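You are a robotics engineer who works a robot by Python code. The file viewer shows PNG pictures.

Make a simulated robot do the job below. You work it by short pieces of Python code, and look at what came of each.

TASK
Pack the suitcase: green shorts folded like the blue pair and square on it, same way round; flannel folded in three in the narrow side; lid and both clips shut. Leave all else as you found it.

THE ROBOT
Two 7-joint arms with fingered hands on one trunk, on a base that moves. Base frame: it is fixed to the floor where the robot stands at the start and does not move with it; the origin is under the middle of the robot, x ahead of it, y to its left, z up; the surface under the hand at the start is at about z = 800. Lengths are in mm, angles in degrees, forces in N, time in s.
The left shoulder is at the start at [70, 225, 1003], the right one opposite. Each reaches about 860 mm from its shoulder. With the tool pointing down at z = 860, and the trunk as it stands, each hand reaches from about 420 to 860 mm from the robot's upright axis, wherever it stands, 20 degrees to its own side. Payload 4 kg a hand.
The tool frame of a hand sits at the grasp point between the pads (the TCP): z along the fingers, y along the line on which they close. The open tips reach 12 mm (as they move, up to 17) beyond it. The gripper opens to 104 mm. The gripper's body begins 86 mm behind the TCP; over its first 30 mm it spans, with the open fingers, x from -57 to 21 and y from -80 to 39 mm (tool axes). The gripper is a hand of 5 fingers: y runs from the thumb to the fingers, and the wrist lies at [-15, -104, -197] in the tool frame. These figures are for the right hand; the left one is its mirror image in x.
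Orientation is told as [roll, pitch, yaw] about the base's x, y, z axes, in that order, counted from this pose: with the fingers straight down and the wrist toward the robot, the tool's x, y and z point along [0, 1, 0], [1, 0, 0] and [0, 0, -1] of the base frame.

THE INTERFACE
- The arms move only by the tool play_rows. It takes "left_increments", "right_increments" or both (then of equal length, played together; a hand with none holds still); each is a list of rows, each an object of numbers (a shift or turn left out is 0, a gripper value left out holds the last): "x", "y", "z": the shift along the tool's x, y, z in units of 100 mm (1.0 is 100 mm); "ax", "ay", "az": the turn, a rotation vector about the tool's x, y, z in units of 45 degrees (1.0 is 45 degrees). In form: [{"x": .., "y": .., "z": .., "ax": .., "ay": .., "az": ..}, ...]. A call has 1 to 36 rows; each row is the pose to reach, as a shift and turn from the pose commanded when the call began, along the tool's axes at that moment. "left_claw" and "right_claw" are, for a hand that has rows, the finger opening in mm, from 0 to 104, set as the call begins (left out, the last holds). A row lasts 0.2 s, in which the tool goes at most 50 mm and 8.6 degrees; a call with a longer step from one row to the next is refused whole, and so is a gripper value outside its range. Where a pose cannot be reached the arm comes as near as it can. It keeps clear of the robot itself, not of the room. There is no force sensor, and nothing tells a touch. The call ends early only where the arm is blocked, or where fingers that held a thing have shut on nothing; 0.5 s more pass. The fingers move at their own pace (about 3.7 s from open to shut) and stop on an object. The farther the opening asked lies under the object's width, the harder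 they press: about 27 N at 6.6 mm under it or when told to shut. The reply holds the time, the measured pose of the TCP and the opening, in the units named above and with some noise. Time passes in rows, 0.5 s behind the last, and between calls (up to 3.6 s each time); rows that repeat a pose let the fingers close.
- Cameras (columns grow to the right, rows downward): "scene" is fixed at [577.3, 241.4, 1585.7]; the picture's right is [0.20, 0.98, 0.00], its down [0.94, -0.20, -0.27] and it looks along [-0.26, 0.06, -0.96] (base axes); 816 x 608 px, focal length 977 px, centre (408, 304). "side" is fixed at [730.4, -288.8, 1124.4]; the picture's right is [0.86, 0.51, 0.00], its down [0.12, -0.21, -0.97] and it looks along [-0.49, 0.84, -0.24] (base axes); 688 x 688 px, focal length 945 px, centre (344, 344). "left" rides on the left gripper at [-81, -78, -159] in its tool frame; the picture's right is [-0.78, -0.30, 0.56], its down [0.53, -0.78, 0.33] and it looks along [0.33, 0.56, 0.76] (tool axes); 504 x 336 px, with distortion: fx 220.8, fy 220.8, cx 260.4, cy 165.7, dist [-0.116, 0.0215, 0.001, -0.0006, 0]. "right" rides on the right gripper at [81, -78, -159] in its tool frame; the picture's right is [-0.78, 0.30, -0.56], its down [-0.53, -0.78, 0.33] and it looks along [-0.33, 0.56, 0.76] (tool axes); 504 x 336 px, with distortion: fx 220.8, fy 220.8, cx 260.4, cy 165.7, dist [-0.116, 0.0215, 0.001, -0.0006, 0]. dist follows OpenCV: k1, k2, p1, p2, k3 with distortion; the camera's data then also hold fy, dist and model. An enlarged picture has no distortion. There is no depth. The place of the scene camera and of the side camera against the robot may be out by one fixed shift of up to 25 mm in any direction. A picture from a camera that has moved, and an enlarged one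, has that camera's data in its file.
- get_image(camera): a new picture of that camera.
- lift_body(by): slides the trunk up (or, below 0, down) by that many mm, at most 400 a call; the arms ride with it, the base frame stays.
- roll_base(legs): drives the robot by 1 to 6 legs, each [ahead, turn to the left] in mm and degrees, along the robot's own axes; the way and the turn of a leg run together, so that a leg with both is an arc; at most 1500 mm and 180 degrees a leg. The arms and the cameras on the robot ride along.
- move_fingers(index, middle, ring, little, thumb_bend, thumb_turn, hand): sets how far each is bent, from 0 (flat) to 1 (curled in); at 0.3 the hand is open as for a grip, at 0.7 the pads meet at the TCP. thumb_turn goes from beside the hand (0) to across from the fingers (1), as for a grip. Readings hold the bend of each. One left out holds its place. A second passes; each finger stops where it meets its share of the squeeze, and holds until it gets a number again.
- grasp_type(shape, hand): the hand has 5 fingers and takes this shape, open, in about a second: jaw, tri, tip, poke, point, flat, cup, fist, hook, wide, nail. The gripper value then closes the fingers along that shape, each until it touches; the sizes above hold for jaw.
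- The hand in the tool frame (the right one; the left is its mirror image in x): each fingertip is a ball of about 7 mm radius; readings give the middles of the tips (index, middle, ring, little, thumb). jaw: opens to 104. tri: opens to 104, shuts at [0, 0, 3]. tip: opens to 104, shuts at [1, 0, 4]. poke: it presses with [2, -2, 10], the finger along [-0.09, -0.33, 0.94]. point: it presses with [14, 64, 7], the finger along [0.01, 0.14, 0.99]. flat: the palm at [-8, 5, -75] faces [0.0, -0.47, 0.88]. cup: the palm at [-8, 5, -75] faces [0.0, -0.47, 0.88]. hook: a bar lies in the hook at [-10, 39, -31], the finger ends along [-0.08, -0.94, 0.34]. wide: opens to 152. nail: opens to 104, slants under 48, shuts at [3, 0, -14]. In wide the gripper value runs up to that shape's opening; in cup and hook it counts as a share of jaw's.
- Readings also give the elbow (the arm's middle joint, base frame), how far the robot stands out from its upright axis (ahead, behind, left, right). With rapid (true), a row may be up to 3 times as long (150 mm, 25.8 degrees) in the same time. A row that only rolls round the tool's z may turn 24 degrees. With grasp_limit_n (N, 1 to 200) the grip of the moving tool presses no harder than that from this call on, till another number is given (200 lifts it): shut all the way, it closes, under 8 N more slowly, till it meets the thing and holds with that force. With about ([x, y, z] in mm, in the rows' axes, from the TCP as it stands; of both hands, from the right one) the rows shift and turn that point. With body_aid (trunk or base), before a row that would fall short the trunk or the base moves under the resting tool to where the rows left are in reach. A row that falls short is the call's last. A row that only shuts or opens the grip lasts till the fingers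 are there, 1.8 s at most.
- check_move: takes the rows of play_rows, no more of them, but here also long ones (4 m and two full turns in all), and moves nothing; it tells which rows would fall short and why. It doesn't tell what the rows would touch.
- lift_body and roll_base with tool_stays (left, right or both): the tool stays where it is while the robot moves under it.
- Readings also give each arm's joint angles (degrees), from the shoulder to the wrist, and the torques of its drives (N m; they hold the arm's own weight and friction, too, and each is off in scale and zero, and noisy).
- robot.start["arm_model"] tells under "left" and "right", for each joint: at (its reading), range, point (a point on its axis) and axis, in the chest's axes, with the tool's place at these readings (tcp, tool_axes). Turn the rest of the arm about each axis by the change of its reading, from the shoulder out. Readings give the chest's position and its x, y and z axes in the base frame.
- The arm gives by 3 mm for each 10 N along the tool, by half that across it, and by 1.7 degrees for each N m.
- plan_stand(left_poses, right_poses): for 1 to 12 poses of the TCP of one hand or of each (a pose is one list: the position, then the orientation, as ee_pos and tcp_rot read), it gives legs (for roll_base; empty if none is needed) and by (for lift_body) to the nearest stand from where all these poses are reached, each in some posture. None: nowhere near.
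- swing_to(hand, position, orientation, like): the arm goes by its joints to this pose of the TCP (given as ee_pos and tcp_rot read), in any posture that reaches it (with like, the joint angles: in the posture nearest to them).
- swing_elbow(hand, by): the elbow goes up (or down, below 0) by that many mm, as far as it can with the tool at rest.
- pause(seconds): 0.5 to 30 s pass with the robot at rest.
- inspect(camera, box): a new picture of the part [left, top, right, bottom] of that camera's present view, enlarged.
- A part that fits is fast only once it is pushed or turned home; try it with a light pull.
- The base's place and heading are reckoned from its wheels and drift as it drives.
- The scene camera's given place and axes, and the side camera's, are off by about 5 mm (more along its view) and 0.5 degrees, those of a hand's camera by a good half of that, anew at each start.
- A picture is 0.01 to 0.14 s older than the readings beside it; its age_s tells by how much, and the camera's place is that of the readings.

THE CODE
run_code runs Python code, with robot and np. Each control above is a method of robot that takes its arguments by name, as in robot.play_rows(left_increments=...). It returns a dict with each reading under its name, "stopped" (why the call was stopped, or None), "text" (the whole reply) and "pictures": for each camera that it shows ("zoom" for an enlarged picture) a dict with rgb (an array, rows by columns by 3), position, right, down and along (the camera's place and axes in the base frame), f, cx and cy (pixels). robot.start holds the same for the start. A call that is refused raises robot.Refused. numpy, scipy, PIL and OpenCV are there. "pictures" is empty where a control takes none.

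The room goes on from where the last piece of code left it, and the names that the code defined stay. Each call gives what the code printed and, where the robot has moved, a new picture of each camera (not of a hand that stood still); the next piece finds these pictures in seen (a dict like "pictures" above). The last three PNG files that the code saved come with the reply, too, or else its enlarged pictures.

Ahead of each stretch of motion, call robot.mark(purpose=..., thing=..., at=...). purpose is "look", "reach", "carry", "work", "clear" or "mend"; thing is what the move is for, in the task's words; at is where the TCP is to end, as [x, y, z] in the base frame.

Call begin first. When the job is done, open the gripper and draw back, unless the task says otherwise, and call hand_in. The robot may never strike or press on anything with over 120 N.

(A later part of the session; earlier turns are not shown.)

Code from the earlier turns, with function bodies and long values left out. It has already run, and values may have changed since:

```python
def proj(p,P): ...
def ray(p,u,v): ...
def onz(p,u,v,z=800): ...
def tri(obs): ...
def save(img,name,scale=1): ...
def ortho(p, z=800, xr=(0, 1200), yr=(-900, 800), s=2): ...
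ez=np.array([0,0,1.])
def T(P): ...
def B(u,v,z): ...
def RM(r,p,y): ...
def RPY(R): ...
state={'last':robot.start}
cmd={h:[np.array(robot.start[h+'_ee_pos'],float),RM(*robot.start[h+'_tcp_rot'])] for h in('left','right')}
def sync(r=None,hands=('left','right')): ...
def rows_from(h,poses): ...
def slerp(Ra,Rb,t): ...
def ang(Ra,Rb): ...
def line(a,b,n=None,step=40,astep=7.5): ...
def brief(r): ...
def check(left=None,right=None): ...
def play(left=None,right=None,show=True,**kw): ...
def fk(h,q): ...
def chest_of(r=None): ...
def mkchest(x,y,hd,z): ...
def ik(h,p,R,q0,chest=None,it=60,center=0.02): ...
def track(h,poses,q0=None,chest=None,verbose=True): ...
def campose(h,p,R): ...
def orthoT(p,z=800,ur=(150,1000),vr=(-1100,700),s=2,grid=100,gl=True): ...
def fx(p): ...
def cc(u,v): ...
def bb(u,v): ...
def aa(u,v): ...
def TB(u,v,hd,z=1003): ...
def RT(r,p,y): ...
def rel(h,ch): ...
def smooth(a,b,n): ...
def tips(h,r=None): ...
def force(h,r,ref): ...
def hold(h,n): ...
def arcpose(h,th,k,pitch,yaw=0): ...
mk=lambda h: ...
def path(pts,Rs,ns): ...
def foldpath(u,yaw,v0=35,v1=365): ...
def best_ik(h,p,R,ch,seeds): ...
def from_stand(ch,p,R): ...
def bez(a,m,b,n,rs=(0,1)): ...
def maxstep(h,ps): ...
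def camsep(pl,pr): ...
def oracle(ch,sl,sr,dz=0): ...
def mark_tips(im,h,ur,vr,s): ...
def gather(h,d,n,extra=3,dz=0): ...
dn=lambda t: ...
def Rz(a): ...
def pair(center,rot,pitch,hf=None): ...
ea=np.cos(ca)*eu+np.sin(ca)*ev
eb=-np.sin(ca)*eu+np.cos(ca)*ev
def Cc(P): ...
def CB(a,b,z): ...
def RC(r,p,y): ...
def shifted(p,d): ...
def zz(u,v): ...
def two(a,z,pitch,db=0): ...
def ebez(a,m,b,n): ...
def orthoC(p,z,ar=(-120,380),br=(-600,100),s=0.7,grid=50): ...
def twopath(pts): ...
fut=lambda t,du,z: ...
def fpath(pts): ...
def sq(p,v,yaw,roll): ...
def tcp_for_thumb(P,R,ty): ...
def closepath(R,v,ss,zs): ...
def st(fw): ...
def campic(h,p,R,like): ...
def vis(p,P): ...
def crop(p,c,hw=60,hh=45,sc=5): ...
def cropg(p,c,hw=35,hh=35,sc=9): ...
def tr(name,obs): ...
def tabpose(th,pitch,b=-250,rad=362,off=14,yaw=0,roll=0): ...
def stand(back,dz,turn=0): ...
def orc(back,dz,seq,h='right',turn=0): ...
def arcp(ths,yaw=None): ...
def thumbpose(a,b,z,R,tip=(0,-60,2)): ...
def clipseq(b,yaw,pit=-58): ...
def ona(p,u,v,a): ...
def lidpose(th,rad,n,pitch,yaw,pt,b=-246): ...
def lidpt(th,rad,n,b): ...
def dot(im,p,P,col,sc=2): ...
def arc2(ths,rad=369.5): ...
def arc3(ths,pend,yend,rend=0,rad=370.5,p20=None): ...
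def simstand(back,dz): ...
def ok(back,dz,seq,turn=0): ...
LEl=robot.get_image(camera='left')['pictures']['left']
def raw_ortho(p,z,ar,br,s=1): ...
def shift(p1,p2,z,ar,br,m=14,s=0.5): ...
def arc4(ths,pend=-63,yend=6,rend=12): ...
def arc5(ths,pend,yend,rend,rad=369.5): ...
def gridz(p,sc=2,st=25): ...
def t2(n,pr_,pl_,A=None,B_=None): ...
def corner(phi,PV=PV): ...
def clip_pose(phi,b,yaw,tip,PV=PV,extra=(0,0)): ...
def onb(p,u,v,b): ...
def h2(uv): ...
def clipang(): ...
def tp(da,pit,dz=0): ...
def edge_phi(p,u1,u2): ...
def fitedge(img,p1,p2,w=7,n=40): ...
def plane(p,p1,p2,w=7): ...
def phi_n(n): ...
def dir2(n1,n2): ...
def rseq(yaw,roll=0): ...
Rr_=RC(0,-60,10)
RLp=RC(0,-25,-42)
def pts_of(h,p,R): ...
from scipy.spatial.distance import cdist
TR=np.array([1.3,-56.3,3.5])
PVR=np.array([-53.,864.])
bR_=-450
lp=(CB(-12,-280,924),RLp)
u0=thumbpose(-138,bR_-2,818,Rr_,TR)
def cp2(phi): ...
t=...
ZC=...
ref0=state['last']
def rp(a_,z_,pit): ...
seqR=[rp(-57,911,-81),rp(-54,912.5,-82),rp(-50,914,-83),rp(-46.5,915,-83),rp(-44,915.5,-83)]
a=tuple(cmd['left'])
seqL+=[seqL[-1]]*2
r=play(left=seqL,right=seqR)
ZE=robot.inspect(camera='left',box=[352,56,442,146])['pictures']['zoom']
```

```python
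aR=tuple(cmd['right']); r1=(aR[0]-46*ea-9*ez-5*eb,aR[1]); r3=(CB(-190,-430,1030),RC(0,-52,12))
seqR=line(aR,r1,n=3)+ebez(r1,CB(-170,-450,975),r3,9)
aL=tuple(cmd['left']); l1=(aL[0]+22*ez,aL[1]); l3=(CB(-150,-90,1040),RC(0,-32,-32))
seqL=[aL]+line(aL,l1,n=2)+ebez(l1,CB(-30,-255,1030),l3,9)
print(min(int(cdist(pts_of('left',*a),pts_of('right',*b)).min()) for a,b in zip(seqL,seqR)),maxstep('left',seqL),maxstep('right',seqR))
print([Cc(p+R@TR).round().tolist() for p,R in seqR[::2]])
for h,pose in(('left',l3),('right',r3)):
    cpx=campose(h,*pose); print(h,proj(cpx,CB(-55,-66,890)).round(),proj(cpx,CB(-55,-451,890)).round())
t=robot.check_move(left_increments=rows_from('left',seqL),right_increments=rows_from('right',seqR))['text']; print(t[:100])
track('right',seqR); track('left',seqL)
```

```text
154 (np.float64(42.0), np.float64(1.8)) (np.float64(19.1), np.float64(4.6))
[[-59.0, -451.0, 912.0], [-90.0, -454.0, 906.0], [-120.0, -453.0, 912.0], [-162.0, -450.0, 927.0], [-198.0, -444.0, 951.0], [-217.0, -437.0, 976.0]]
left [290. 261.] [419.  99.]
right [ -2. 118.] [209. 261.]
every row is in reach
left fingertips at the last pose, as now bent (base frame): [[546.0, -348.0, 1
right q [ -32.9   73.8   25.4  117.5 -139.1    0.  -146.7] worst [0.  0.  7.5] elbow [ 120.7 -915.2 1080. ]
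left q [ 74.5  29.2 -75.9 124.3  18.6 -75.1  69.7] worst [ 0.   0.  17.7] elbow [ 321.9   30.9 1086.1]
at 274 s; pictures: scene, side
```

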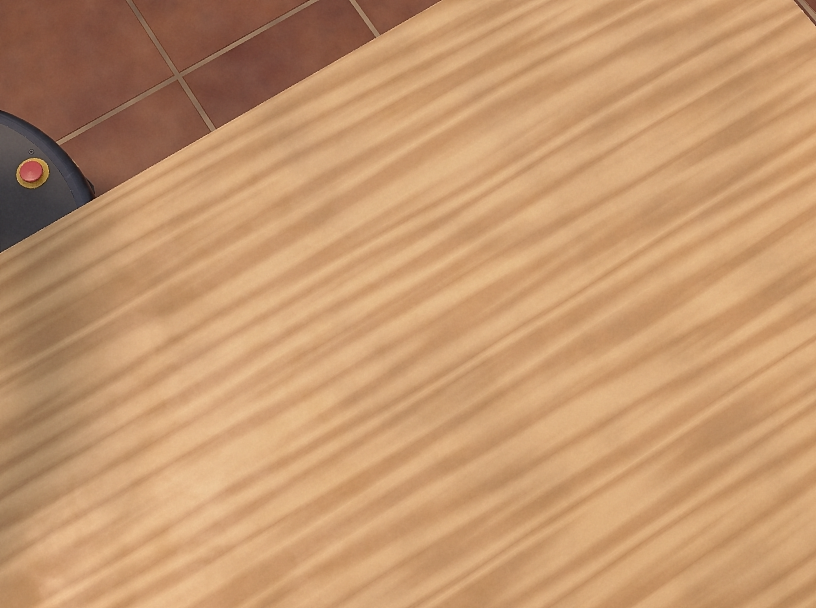

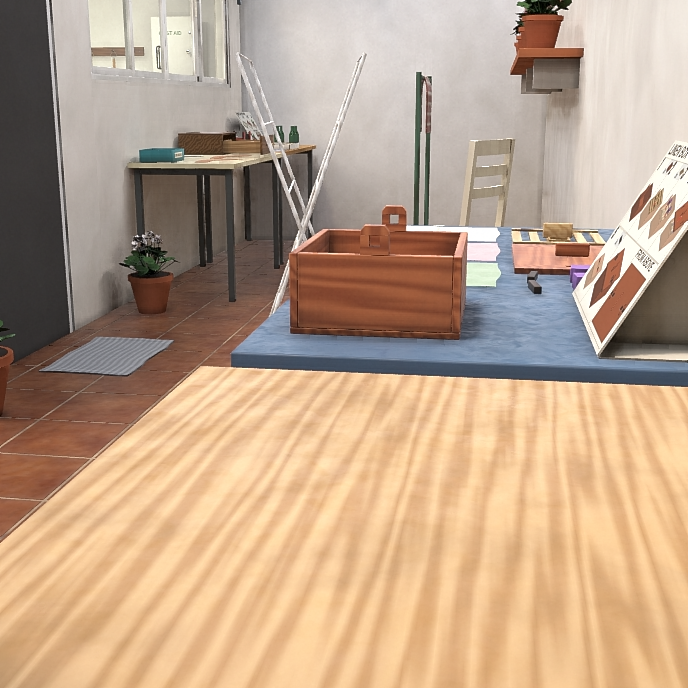

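```python
r3=(CB(-190,-420,1020),RC(0,-54,23)); seqR=line(aR,r1,n=3)+ebez(r1,CB(-170,-450,975),r3,11)
l3=(CB(-160,-20,1040),RC(0,-32,-30)); seqL=[aL]+line(aL,l1,n=2)+ebez(l1,CB(-30,-250,1030),l3,11)
print(min(int(cdist(pts_of('left',*a),pts_of('right',*b)).min()) for a,b in zip(seqL,seqR)),maxstep('left',seqL),maxstep('right',seqR))
t=robot.check_move(left_increments=rows_from('left',seqL),right_increments=rows_from('right',seqR))['text']; print(t[:40])
q,w=track('right',seqR,verbose=False); el=T(ik('right',*r3,q)[3]); print(el)
if t.startswith('every') and el[1]>-1000:
    robot.mark(purpose='clear',thing='suitcase',at=r3[0].round().tolist())
    r=play(left=seqL,right=seqR,left_claw=90,right_claw=100)
    FR=robot.get_image(camera='right')['pictures']['right']; FL=robot.get_image(camera='left')['pictures']['left']
    save(FR['rgb'],'a.png',2); save(FL['rgb'],'b.png',2)
    for p in(FR,FL): print(proj(p,CB(-55,-66,890)).round(),proj(p,CB(-55,-451,890)).round())
```

```text
154 (np.float64(44.4), np.float64(1.7)) (np.float64(15.7), np.float64(3.8))
every row is in reach
left fingertips at
[-199.4 -911.  1123.1]
t 278.0 stopped None base [12.7, -378.3, 7.0] chest [16.1, -379.8, 1158.8]
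  left [519.7, -275.3, 1039.0] T [ 385.  -444.6 1039. ] [-0.1, -32.0, -14.9] w 89.9 q [85.9, 43.4, -87.5, 134.1, 20.8, -70.7, 80.2] elb [281.0, 95.0, 1142.0]
  right [592.0, -668.5, 1020.3] T [ 310.2 -837.3 1020.3] [-0.1, -54.2, 37.8] w 96.3 q [-43.4, 81.9, 28.4, 110.5, -147.4, -18.9, -135.0] elb [142.0, -921.0, 1120.0]
  err left [ 1.2  0.2 -1. ] 0.2
  err right [-0.3  1.2  0.3] 0.3
[ 53. 136.] [231. 275.]
[319. 223.] [439.  77.]
at 278 s; pictures: scene, right, left, side, a.png, b.png
```

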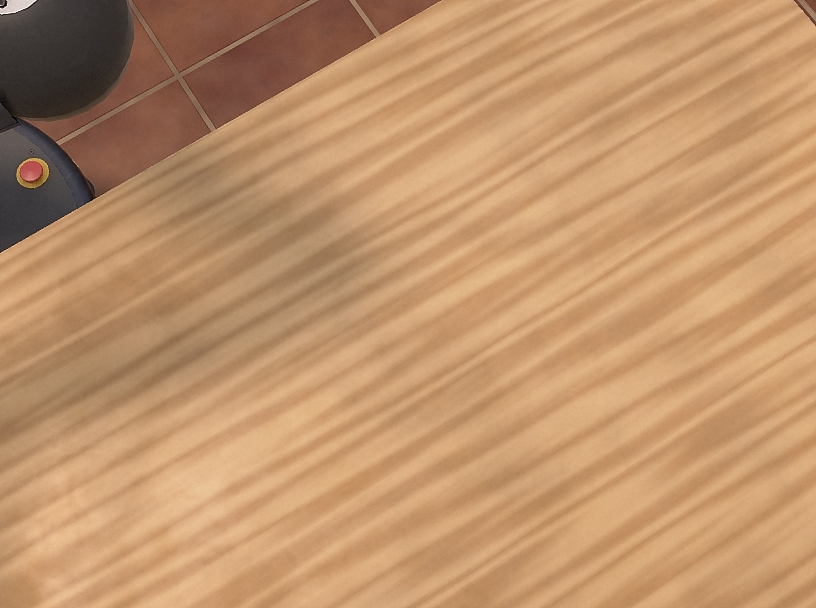

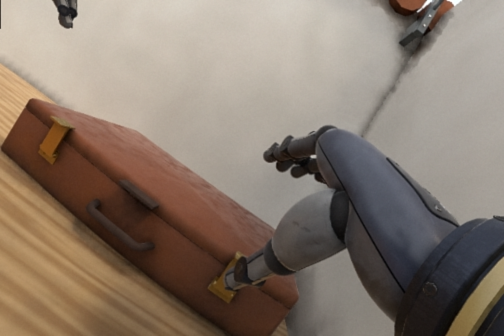

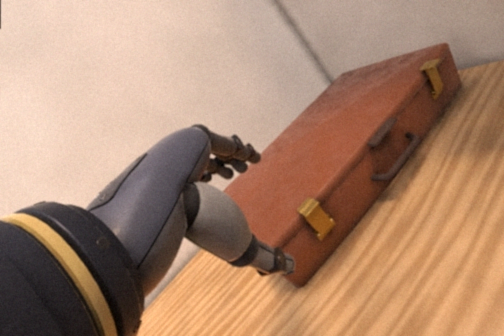

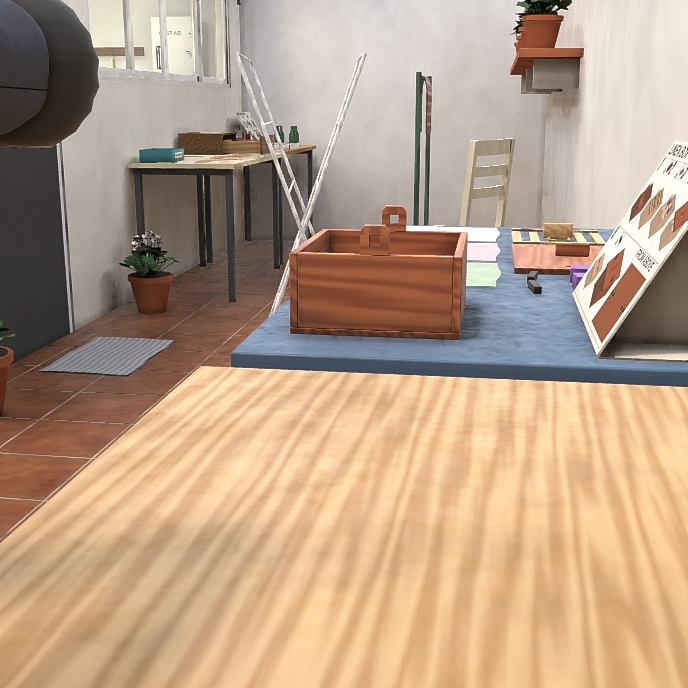

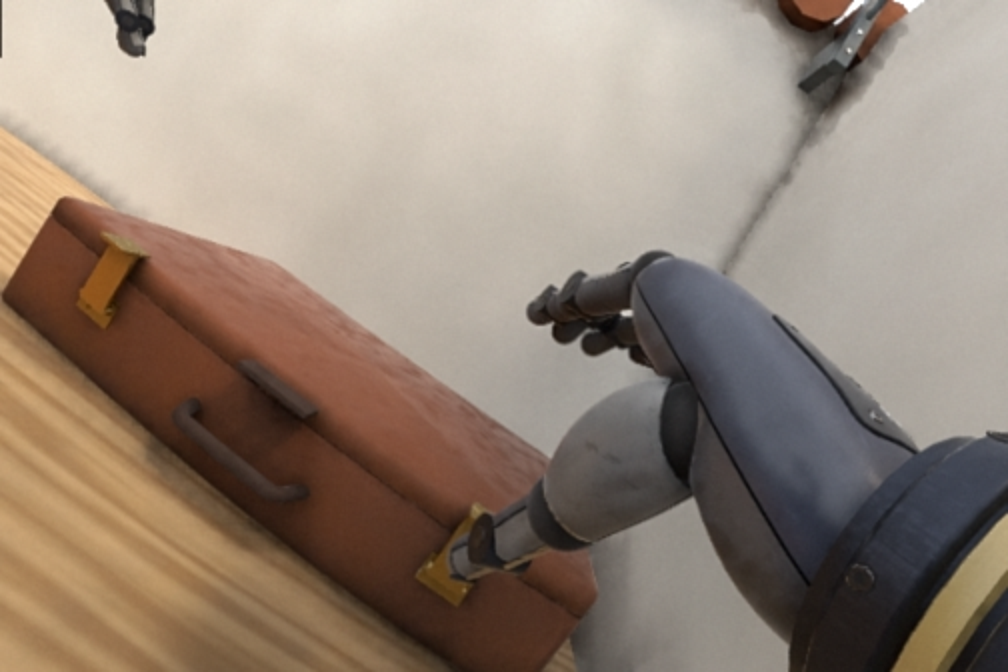

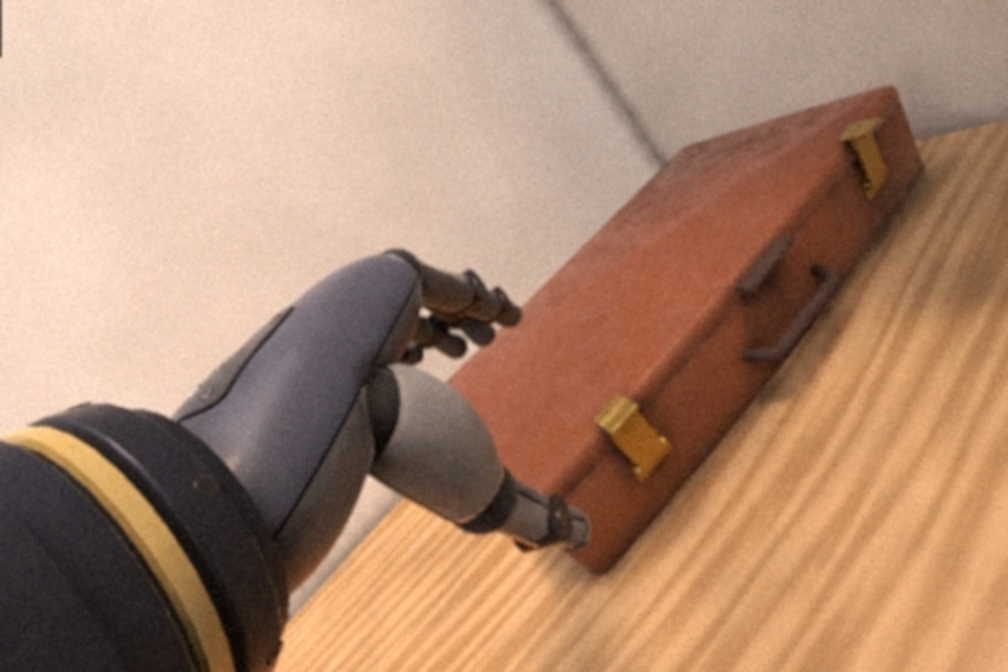

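```python
ZF=robot.inspect(camera='right',box=[22,108,90,172])['pictures']['zoom']; save(gridz(ZF),'a.png',1)
ZG=robot.inspect(camera='left',box=[402,50,468,108])['pictures']['zoom']; save(gridz(ZG),'b.png',1)
print('front-left bottom corner now',Cc(onz(FL,300,287,801)).round(),' earlier',Cc(onz(LEl,448,86,801)).round())
```

```text
front-left bottom corner now [-32.  33. 801.]  earlier [-41.  35. 801.]
at 278 s; pictures: a.png, b.png
```

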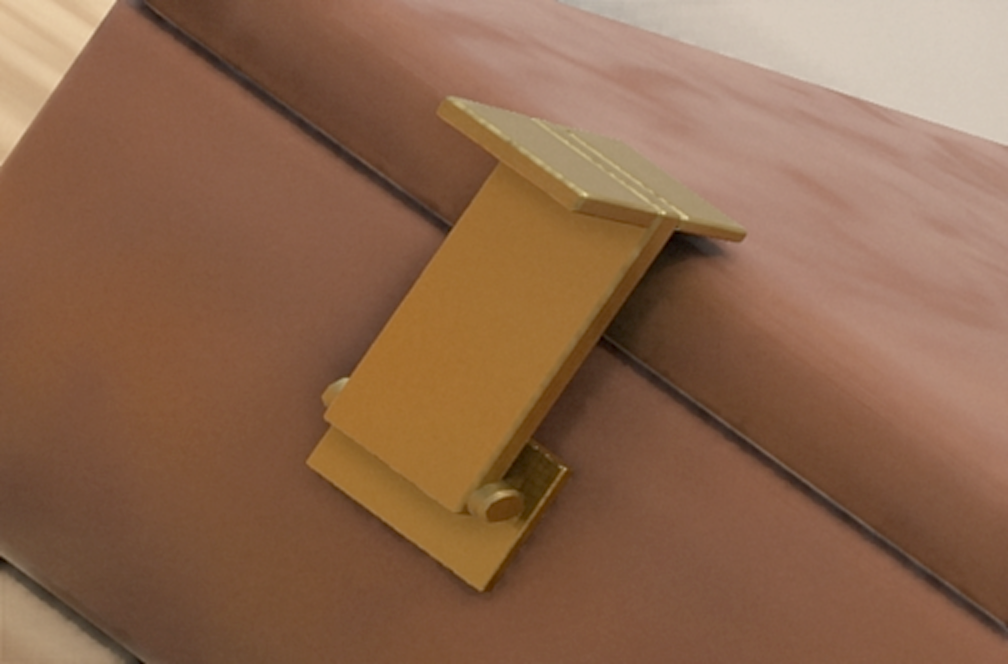

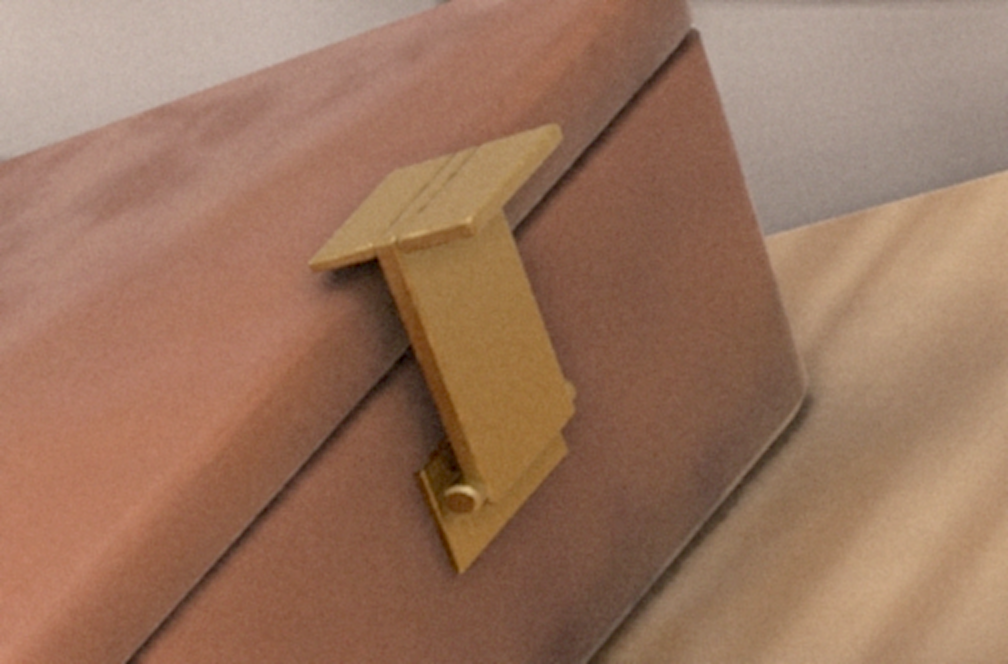

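```python
f=lambda p,L:[(phi_n(plane(p,a_,b_,6)[0]),round(float(plane(p,a_,b_,6)[1]),2)) for a_,b_ in L]
print('left clip: lever,lever,plate,case',f(ZF,[((356,372),(492,172)),((535,432),(668,238)),((311,456),(328,431)),((8,165),(112,20))]))
print('right clip: lever,lever,plate,case',f(ZG,[((515,240),(562,370)),((385,275),(445,440)),((419,485),(455,565)),((705,55),(795,350))]))
```

```text
left clip: lever,lever,plate,case [(0.07, 0.15), (0.0, 0.15), (-0.15, 0.1), (-0.41, 0.07)]
right clip: lever,lever,plate,case [(0.13, 0.21), (-0.03, 0.47), (-0.44, 0.32), (0.38, 0.4)]
at 278 s; pictures: none, as the robot has not moved
```

Request:
hand_in()

```text
Handed in.
```

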